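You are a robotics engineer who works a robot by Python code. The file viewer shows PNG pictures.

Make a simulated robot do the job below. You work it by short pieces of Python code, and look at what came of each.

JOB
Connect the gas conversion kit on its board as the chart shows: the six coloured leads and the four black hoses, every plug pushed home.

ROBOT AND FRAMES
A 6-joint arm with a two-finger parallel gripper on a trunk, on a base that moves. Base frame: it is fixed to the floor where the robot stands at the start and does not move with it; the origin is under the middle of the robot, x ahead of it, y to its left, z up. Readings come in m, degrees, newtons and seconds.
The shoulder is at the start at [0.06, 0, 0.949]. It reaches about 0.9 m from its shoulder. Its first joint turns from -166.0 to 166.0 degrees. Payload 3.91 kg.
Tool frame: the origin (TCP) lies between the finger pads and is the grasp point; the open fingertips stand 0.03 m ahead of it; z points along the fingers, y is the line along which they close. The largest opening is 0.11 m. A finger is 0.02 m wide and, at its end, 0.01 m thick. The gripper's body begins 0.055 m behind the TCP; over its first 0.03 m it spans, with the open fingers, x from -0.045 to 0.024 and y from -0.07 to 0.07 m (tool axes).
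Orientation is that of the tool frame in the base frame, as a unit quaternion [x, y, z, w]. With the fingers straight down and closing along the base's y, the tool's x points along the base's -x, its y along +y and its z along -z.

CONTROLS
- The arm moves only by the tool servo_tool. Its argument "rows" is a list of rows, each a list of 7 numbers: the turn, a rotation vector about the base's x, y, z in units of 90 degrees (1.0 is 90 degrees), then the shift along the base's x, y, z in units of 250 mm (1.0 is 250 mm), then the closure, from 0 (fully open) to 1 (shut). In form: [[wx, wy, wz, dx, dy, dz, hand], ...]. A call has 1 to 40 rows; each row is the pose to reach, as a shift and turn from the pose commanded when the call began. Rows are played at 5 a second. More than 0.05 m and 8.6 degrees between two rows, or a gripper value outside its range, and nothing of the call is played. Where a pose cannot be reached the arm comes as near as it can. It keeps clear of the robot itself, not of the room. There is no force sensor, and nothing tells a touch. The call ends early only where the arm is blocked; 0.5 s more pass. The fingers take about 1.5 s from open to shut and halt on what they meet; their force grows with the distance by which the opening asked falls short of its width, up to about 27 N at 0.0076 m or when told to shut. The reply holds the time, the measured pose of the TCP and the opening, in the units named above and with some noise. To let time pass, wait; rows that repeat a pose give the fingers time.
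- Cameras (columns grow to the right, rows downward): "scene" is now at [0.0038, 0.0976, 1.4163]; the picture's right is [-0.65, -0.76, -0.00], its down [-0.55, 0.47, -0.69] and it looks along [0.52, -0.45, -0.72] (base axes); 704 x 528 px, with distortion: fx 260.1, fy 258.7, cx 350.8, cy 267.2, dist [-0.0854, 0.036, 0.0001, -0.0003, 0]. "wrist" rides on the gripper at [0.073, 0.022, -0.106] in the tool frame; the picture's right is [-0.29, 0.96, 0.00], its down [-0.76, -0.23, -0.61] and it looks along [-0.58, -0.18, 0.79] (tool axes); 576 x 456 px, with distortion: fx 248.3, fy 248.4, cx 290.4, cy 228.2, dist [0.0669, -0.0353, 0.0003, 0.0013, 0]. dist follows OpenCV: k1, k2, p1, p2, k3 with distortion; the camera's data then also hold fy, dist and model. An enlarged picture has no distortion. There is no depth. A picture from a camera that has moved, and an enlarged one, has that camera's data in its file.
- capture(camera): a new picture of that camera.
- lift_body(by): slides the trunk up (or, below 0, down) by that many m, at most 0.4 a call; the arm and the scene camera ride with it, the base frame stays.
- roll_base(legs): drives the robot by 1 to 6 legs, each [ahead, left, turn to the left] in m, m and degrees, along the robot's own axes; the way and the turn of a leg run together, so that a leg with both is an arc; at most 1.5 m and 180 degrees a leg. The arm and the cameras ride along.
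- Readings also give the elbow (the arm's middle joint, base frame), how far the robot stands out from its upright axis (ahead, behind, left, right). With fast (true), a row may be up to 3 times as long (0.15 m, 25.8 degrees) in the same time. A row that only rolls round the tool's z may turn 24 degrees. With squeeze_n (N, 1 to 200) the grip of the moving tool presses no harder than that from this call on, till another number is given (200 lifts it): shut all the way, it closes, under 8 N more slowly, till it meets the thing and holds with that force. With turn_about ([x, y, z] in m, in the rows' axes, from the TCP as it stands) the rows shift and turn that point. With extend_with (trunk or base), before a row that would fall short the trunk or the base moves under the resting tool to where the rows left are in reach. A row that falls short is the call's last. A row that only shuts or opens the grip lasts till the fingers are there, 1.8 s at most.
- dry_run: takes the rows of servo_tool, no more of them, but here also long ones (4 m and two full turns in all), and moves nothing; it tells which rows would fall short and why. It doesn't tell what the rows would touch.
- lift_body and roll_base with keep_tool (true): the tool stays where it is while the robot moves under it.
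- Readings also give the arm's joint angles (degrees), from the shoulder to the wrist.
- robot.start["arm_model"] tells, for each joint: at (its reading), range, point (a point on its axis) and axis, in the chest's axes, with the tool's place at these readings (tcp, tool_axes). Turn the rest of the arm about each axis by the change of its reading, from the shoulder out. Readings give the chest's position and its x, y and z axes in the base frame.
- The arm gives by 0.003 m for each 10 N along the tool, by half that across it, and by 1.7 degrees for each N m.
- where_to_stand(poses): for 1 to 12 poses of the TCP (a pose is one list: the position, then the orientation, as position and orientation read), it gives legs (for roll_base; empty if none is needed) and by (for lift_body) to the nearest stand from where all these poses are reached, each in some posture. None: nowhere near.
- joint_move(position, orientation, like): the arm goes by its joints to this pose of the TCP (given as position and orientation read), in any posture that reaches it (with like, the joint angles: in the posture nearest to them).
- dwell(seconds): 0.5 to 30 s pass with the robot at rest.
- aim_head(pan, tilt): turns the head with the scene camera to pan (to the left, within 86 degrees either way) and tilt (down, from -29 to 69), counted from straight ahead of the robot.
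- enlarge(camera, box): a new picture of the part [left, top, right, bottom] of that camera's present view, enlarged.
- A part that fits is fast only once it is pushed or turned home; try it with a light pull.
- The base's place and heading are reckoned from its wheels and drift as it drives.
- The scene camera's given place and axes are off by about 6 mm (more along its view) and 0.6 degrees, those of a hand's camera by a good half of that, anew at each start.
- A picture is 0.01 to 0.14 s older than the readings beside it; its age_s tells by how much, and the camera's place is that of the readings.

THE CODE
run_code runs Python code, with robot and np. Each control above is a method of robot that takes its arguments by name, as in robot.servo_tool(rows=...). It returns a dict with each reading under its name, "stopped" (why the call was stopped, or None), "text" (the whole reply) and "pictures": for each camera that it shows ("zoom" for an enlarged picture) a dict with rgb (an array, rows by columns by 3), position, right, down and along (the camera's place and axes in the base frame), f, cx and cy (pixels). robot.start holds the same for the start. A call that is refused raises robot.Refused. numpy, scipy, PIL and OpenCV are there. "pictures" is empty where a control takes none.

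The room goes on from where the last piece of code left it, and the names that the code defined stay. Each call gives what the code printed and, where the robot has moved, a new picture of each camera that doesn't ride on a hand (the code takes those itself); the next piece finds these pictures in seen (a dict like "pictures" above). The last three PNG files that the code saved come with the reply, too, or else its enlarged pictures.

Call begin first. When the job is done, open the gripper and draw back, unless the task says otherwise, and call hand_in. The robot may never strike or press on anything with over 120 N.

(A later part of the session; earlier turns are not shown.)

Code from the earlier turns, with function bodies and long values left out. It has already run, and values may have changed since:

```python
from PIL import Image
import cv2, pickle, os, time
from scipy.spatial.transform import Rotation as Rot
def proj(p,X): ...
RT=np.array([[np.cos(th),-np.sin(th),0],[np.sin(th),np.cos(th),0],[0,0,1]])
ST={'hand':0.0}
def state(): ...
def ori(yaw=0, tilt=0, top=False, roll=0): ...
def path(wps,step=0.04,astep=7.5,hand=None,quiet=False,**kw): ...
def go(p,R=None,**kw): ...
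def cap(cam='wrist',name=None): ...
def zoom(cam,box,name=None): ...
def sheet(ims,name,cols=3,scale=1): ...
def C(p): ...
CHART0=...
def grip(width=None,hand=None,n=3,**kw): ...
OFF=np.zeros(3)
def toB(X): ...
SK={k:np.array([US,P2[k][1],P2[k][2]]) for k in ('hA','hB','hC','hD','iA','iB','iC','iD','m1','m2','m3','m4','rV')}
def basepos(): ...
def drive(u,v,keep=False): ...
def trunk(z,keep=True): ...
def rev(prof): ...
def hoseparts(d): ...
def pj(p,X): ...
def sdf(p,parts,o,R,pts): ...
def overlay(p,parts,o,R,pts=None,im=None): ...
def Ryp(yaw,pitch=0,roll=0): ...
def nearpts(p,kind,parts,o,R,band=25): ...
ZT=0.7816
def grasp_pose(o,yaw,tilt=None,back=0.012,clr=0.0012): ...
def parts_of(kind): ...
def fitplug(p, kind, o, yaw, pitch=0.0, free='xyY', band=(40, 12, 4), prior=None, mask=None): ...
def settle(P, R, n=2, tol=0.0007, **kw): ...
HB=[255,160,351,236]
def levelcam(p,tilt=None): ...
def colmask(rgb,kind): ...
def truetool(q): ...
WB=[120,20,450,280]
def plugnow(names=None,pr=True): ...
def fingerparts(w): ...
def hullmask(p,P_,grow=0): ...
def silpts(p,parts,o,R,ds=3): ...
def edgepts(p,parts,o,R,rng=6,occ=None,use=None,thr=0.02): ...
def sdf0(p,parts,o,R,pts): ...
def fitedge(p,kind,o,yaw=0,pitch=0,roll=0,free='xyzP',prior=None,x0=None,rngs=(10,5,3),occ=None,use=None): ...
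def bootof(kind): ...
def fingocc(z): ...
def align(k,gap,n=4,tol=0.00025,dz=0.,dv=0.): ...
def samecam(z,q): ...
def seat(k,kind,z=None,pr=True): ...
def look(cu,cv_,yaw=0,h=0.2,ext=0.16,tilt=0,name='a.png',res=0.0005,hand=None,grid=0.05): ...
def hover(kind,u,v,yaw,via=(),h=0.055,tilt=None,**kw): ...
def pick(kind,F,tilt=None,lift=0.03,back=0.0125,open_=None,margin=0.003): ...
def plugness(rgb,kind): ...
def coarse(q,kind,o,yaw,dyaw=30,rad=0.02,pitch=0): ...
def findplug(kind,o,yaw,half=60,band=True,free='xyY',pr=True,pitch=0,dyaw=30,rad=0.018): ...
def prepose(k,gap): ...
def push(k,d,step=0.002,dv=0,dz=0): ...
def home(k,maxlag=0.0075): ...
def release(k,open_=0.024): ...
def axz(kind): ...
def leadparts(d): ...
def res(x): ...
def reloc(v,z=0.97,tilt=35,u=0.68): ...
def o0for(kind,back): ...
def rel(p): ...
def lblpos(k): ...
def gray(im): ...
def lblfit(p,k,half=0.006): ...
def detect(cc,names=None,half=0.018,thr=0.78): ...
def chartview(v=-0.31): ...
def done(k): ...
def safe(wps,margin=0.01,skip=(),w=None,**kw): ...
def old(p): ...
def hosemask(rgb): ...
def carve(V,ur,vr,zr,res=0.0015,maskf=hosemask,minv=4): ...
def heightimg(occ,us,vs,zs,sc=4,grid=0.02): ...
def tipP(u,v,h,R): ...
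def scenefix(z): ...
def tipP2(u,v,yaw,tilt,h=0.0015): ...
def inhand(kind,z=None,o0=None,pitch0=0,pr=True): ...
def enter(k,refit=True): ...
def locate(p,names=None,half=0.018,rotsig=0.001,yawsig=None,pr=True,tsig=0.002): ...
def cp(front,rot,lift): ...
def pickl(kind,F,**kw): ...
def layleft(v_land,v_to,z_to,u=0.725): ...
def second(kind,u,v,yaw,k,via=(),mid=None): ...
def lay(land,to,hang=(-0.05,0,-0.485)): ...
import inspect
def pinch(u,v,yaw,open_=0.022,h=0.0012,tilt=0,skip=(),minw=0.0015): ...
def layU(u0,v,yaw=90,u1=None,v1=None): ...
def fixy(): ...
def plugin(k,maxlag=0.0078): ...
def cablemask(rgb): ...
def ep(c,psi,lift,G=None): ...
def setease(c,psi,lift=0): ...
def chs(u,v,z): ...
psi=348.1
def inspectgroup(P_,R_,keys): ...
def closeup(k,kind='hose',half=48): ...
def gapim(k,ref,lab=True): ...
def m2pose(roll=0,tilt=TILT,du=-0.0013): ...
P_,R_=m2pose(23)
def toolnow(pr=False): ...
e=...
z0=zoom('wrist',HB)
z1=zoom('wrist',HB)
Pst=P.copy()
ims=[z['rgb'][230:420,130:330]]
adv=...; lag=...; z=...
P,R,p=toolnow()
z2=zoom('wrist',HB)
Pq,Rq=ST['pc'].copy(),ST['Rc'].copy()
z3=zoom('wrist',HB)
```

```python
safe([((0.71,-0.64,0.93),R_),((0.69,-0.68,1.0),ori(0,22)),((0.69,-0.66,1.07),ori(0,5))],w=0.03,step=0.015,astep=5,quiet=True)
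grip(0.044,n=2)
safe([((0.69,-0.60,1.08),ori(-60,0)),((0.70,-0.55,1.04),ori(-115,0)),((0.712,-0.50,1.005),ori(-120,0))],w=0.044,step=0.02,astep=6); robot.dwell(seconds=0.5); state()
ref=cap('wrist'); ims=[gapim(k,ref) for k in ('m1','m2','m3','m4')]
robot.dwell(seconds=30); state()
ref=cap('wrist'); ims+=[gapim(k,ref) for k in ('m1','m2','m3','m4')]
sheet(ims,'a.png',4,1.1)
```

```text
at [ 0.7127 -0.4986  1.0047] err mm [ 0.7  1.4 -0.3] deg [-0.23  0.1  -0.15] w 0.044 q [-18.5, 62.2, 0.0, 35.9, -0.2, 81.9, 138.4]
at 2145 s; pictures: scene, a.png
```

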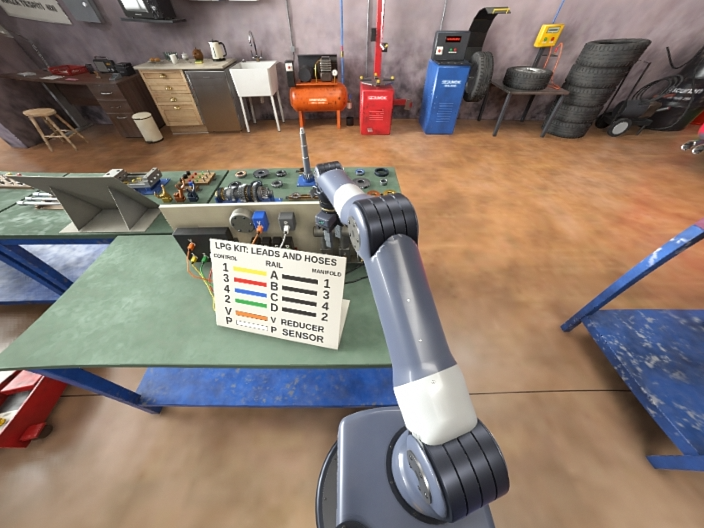

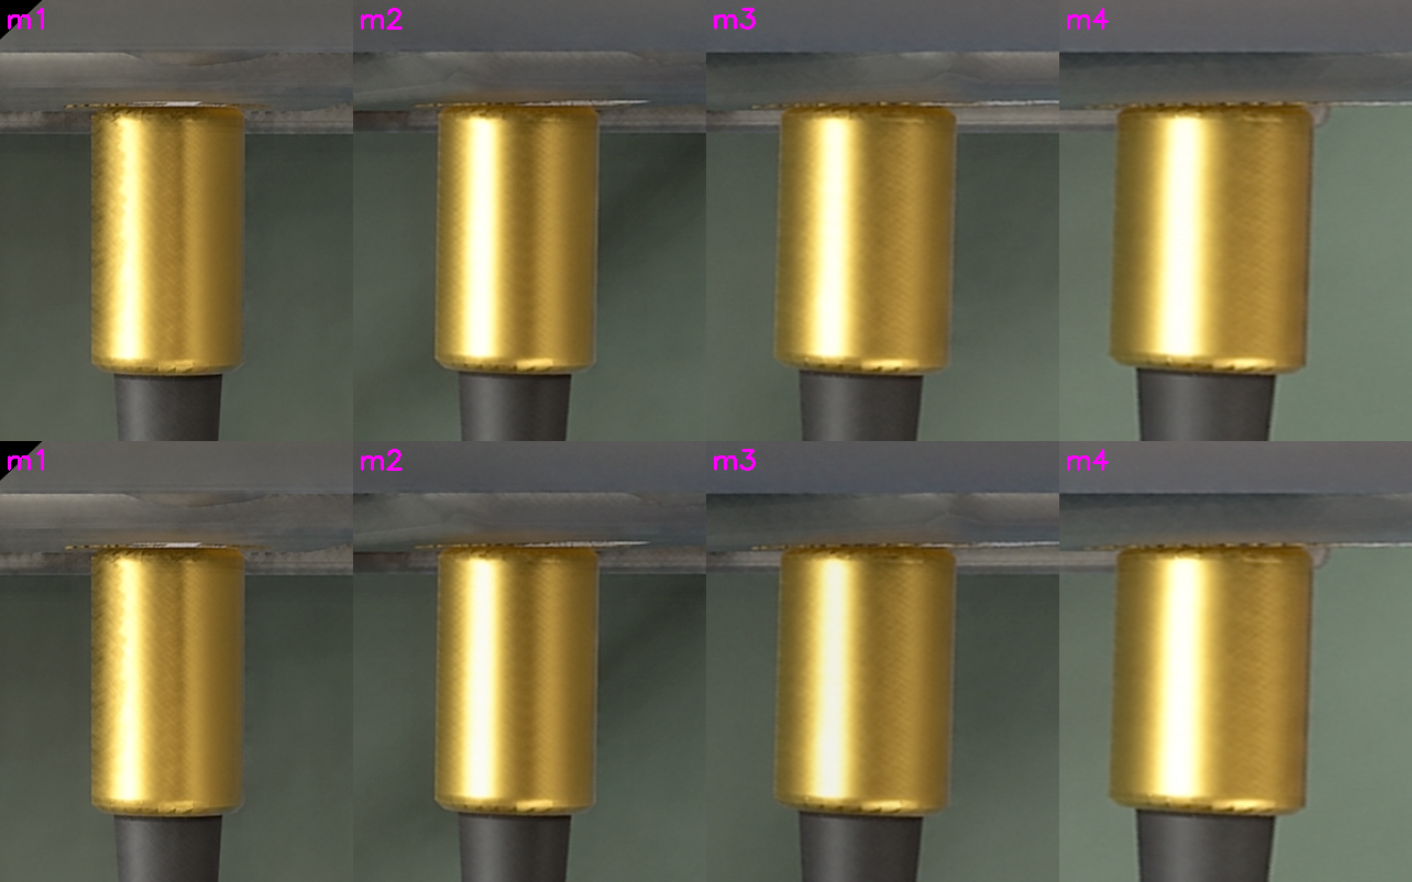

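```python
safe([((0.69,-0.52,1.12),ori(-110,0)),((0.60,-0.62,1.20),ori(-10,5))],w=0.044,quiet=True)
drive(0.02,-0.33)
p=reloc(-0.30,z=1.16,u=0.68,tilt=10)
wC=chartview(-0.32)
cC=C(wC); im=wC['rgb'].copy()
def corners(c,psi):
    d=np.array([np.cos(np.radians(psi)),np.sin(np.radians(psi)),0]); l=np.array([-d[1],d[0],0]); c=np.array([c[0],c[1],0])
    return np.array([c+0.056*d+0.2095*l+[0,0,1.043],c+0.056*d-0.2095*l+[0,0,1.043],c-0.095*d+0.2095*l+[0,0,ZT+0.002],c-0.095*d-0.2095*l+[0,0,ZT+0.002]])
im=cv2.resize(im,None,fx=2,fy=2,interpolation=cv2.INTER_CUBIC)
for X in CHART0.values(): cv2.drawMarker(im,tuple(int(a) for a in 2*proj(cC,X)+0.5),(255,0,0),cv2.MARKER_CROSS,12)
for X in corners((0.557,-0.322),psi): cv2.drawMarker(im,tuple(int(a) for a in 2*proj(cC,X)+0.5),(0,0,255),cv2.MARKER_CROSS,12)
Image.fromarray(im).save('a.png')
Image.fromarray(robot.start['pictures']['scene']['rgb']).save('b.png')
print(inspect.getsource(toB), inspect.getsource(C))
```

```text
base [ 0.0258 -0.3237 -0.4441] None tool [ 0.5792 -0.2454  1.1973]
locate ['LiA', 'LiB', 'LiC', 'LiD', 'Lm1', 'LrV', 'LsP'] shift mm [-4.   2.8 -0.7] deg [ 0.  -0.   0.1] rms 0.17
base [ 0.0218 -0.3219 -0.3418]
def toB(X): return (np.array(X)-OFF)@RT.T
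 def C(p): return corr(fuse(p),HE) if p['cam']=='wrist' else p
at 2156 s; pictures: scene, a.png, b.png
```

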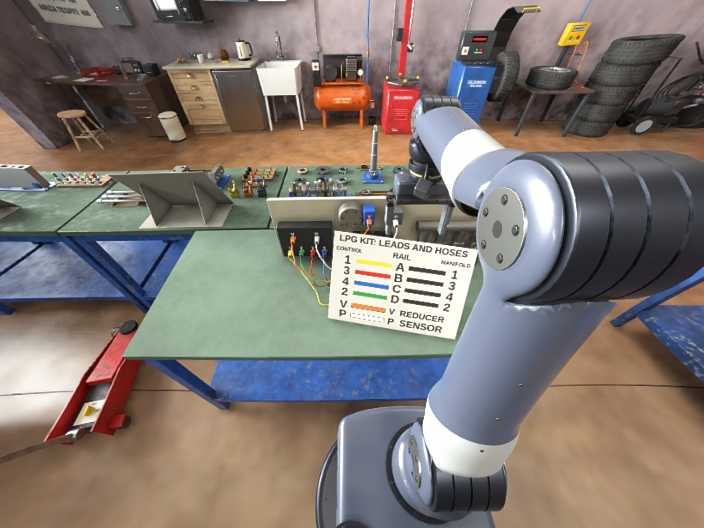

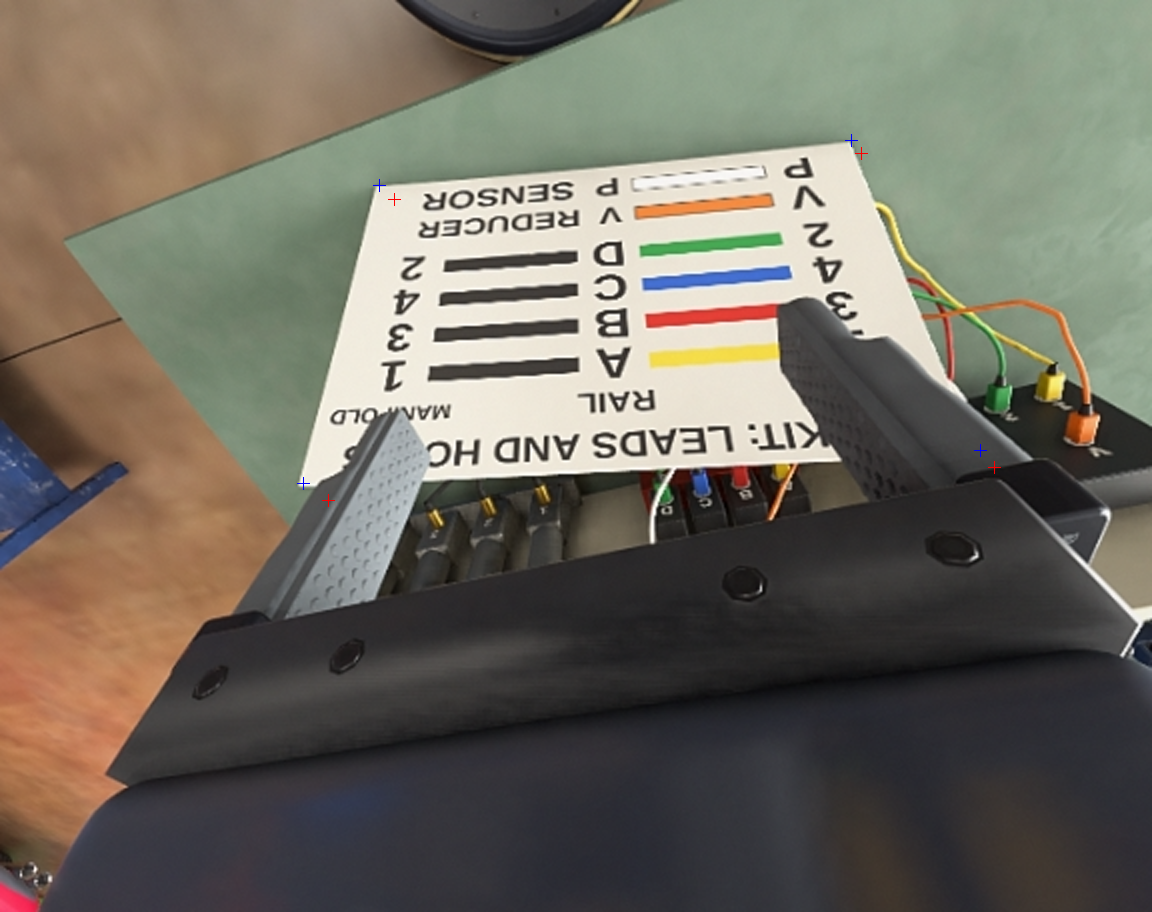

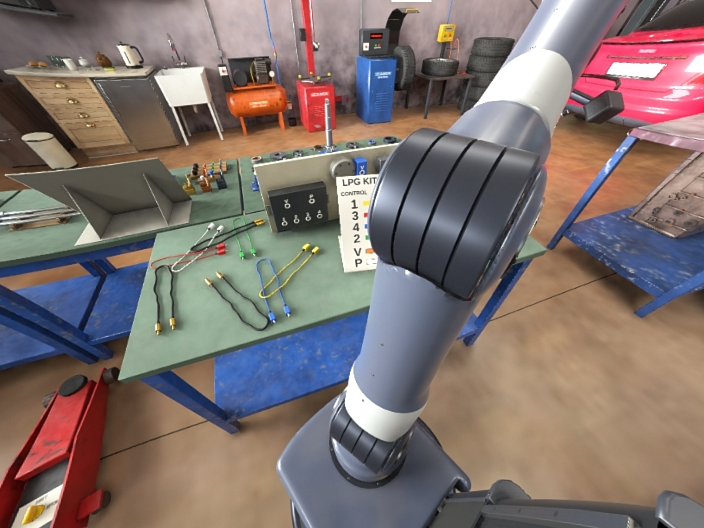

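```python
try:
    s0=robot.start['pictures']['scene']; print([k for k in s0 if k!='rgb'])
    q=dict(s0); q['position']=np.array(s0['position'])@RT+OFF
    for k in('right','down','along'): q[k]=np.array(s0[k])@RT
    obs={'c1':(285,222),'c2':(297,219),'c3':(309,216),'c4':(320,213),'cV':(287,205),'cP':(311,199)}
    d=np.mean([np.array(uv)-proj(q,SK[k]) for k,uv in obs.items()],0); print('pixel offset of the sockets',np.round(d,1))
    im=cv2.resize(s0['rgb'][150:300,250:410],None,fx=6,fy=6,interpolation=cv2.INTER_CUBIC)
    mk=lambda X,c: cv2.drawMarker(im,tuple(int(a) for a in (proj(q,X)+d-[250,150]+0.5)*6),c,cv2.MARKER_CROSS,16,2)
    for k in obs: mk(SK[k],(0,255,0))
    for k in('TL','BL'): mk(CHART0[k],(255,0,0))
    for X in corners((0.557,-0.322),psi)[[0,2]]: mk(X,(0,0,255))
    Image.fromarray(im).save('a.png')
except Exception as e: print('check failed',e)
safe([((0.45,-0.50,1.25),ori(-20,10)),((0.30,-0.72,1.25),ori(-55,10))],hand=0.0,w=0.11)
robot.dwell(seconds=5); state(); print(ST['w'])
s=zoom('scene',[255,170,515,365]); Image.fromarray(s['rgb']).resize((1126,845),Image.LANCZOS).save('b.png')
```

```text
['position', 'right', 'down', 'along', 'f', 'cx', 'cy', 'fy', 'dist', 'model', 'age_s']
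pixel offset of the sockets [-0.8 -1.5]
at [ 0.2987 -0.7218  1.2506] err mm [-1.3 -1.8  0.6] deg [-0.02 -0.29  0.3 ] w 0.1097 q [62.0, 17.4, 0.0, 66.8, 1.5, 85.7, -7.4]
0.1097
at 2165 s; pictures: scene, a.png, b.png
```

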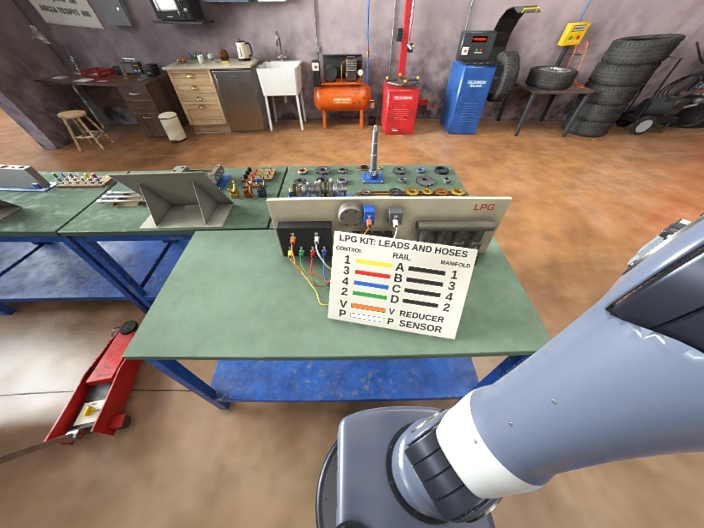

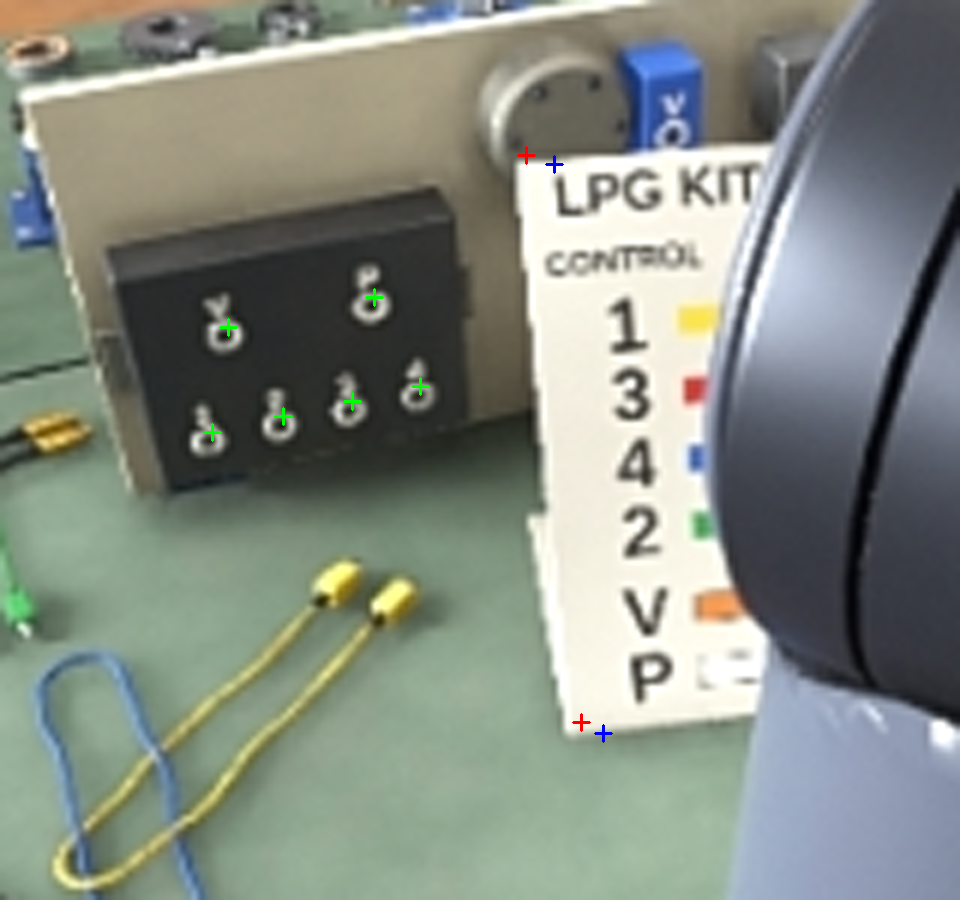

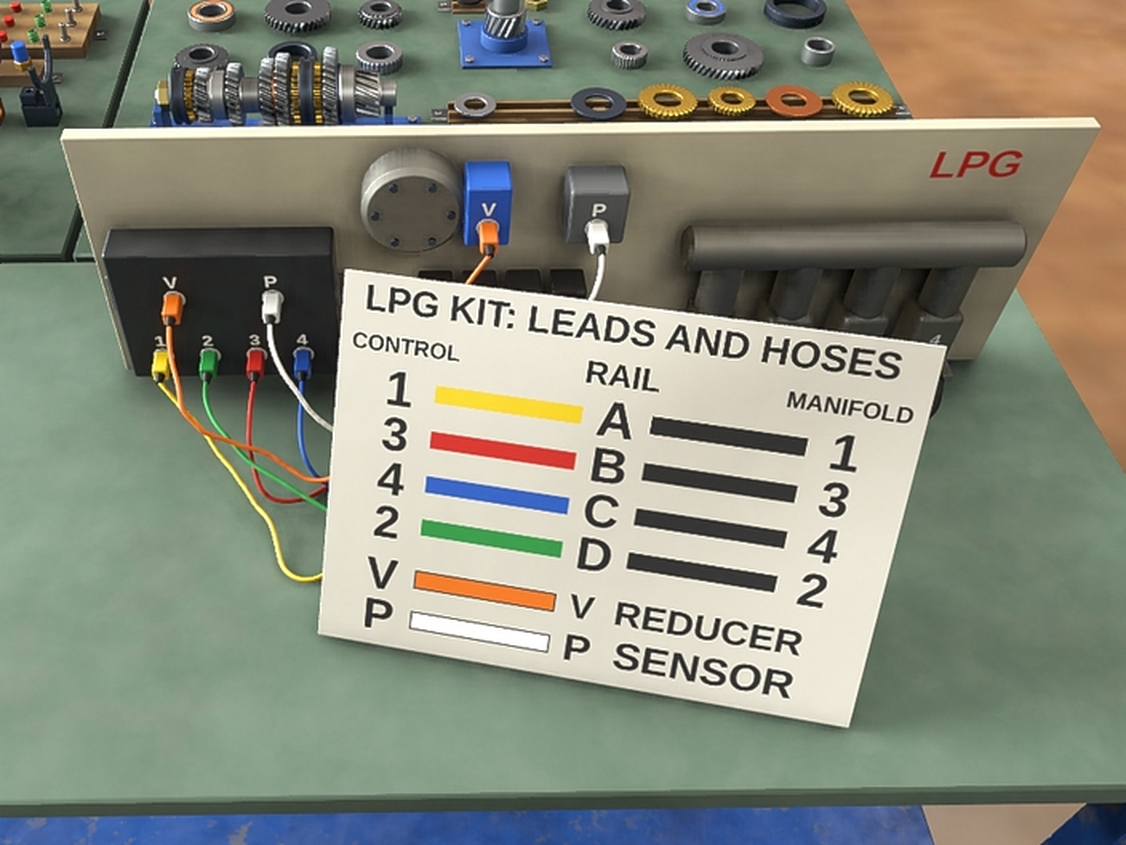

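Request:
hand_in()

```text
Handed in.
```

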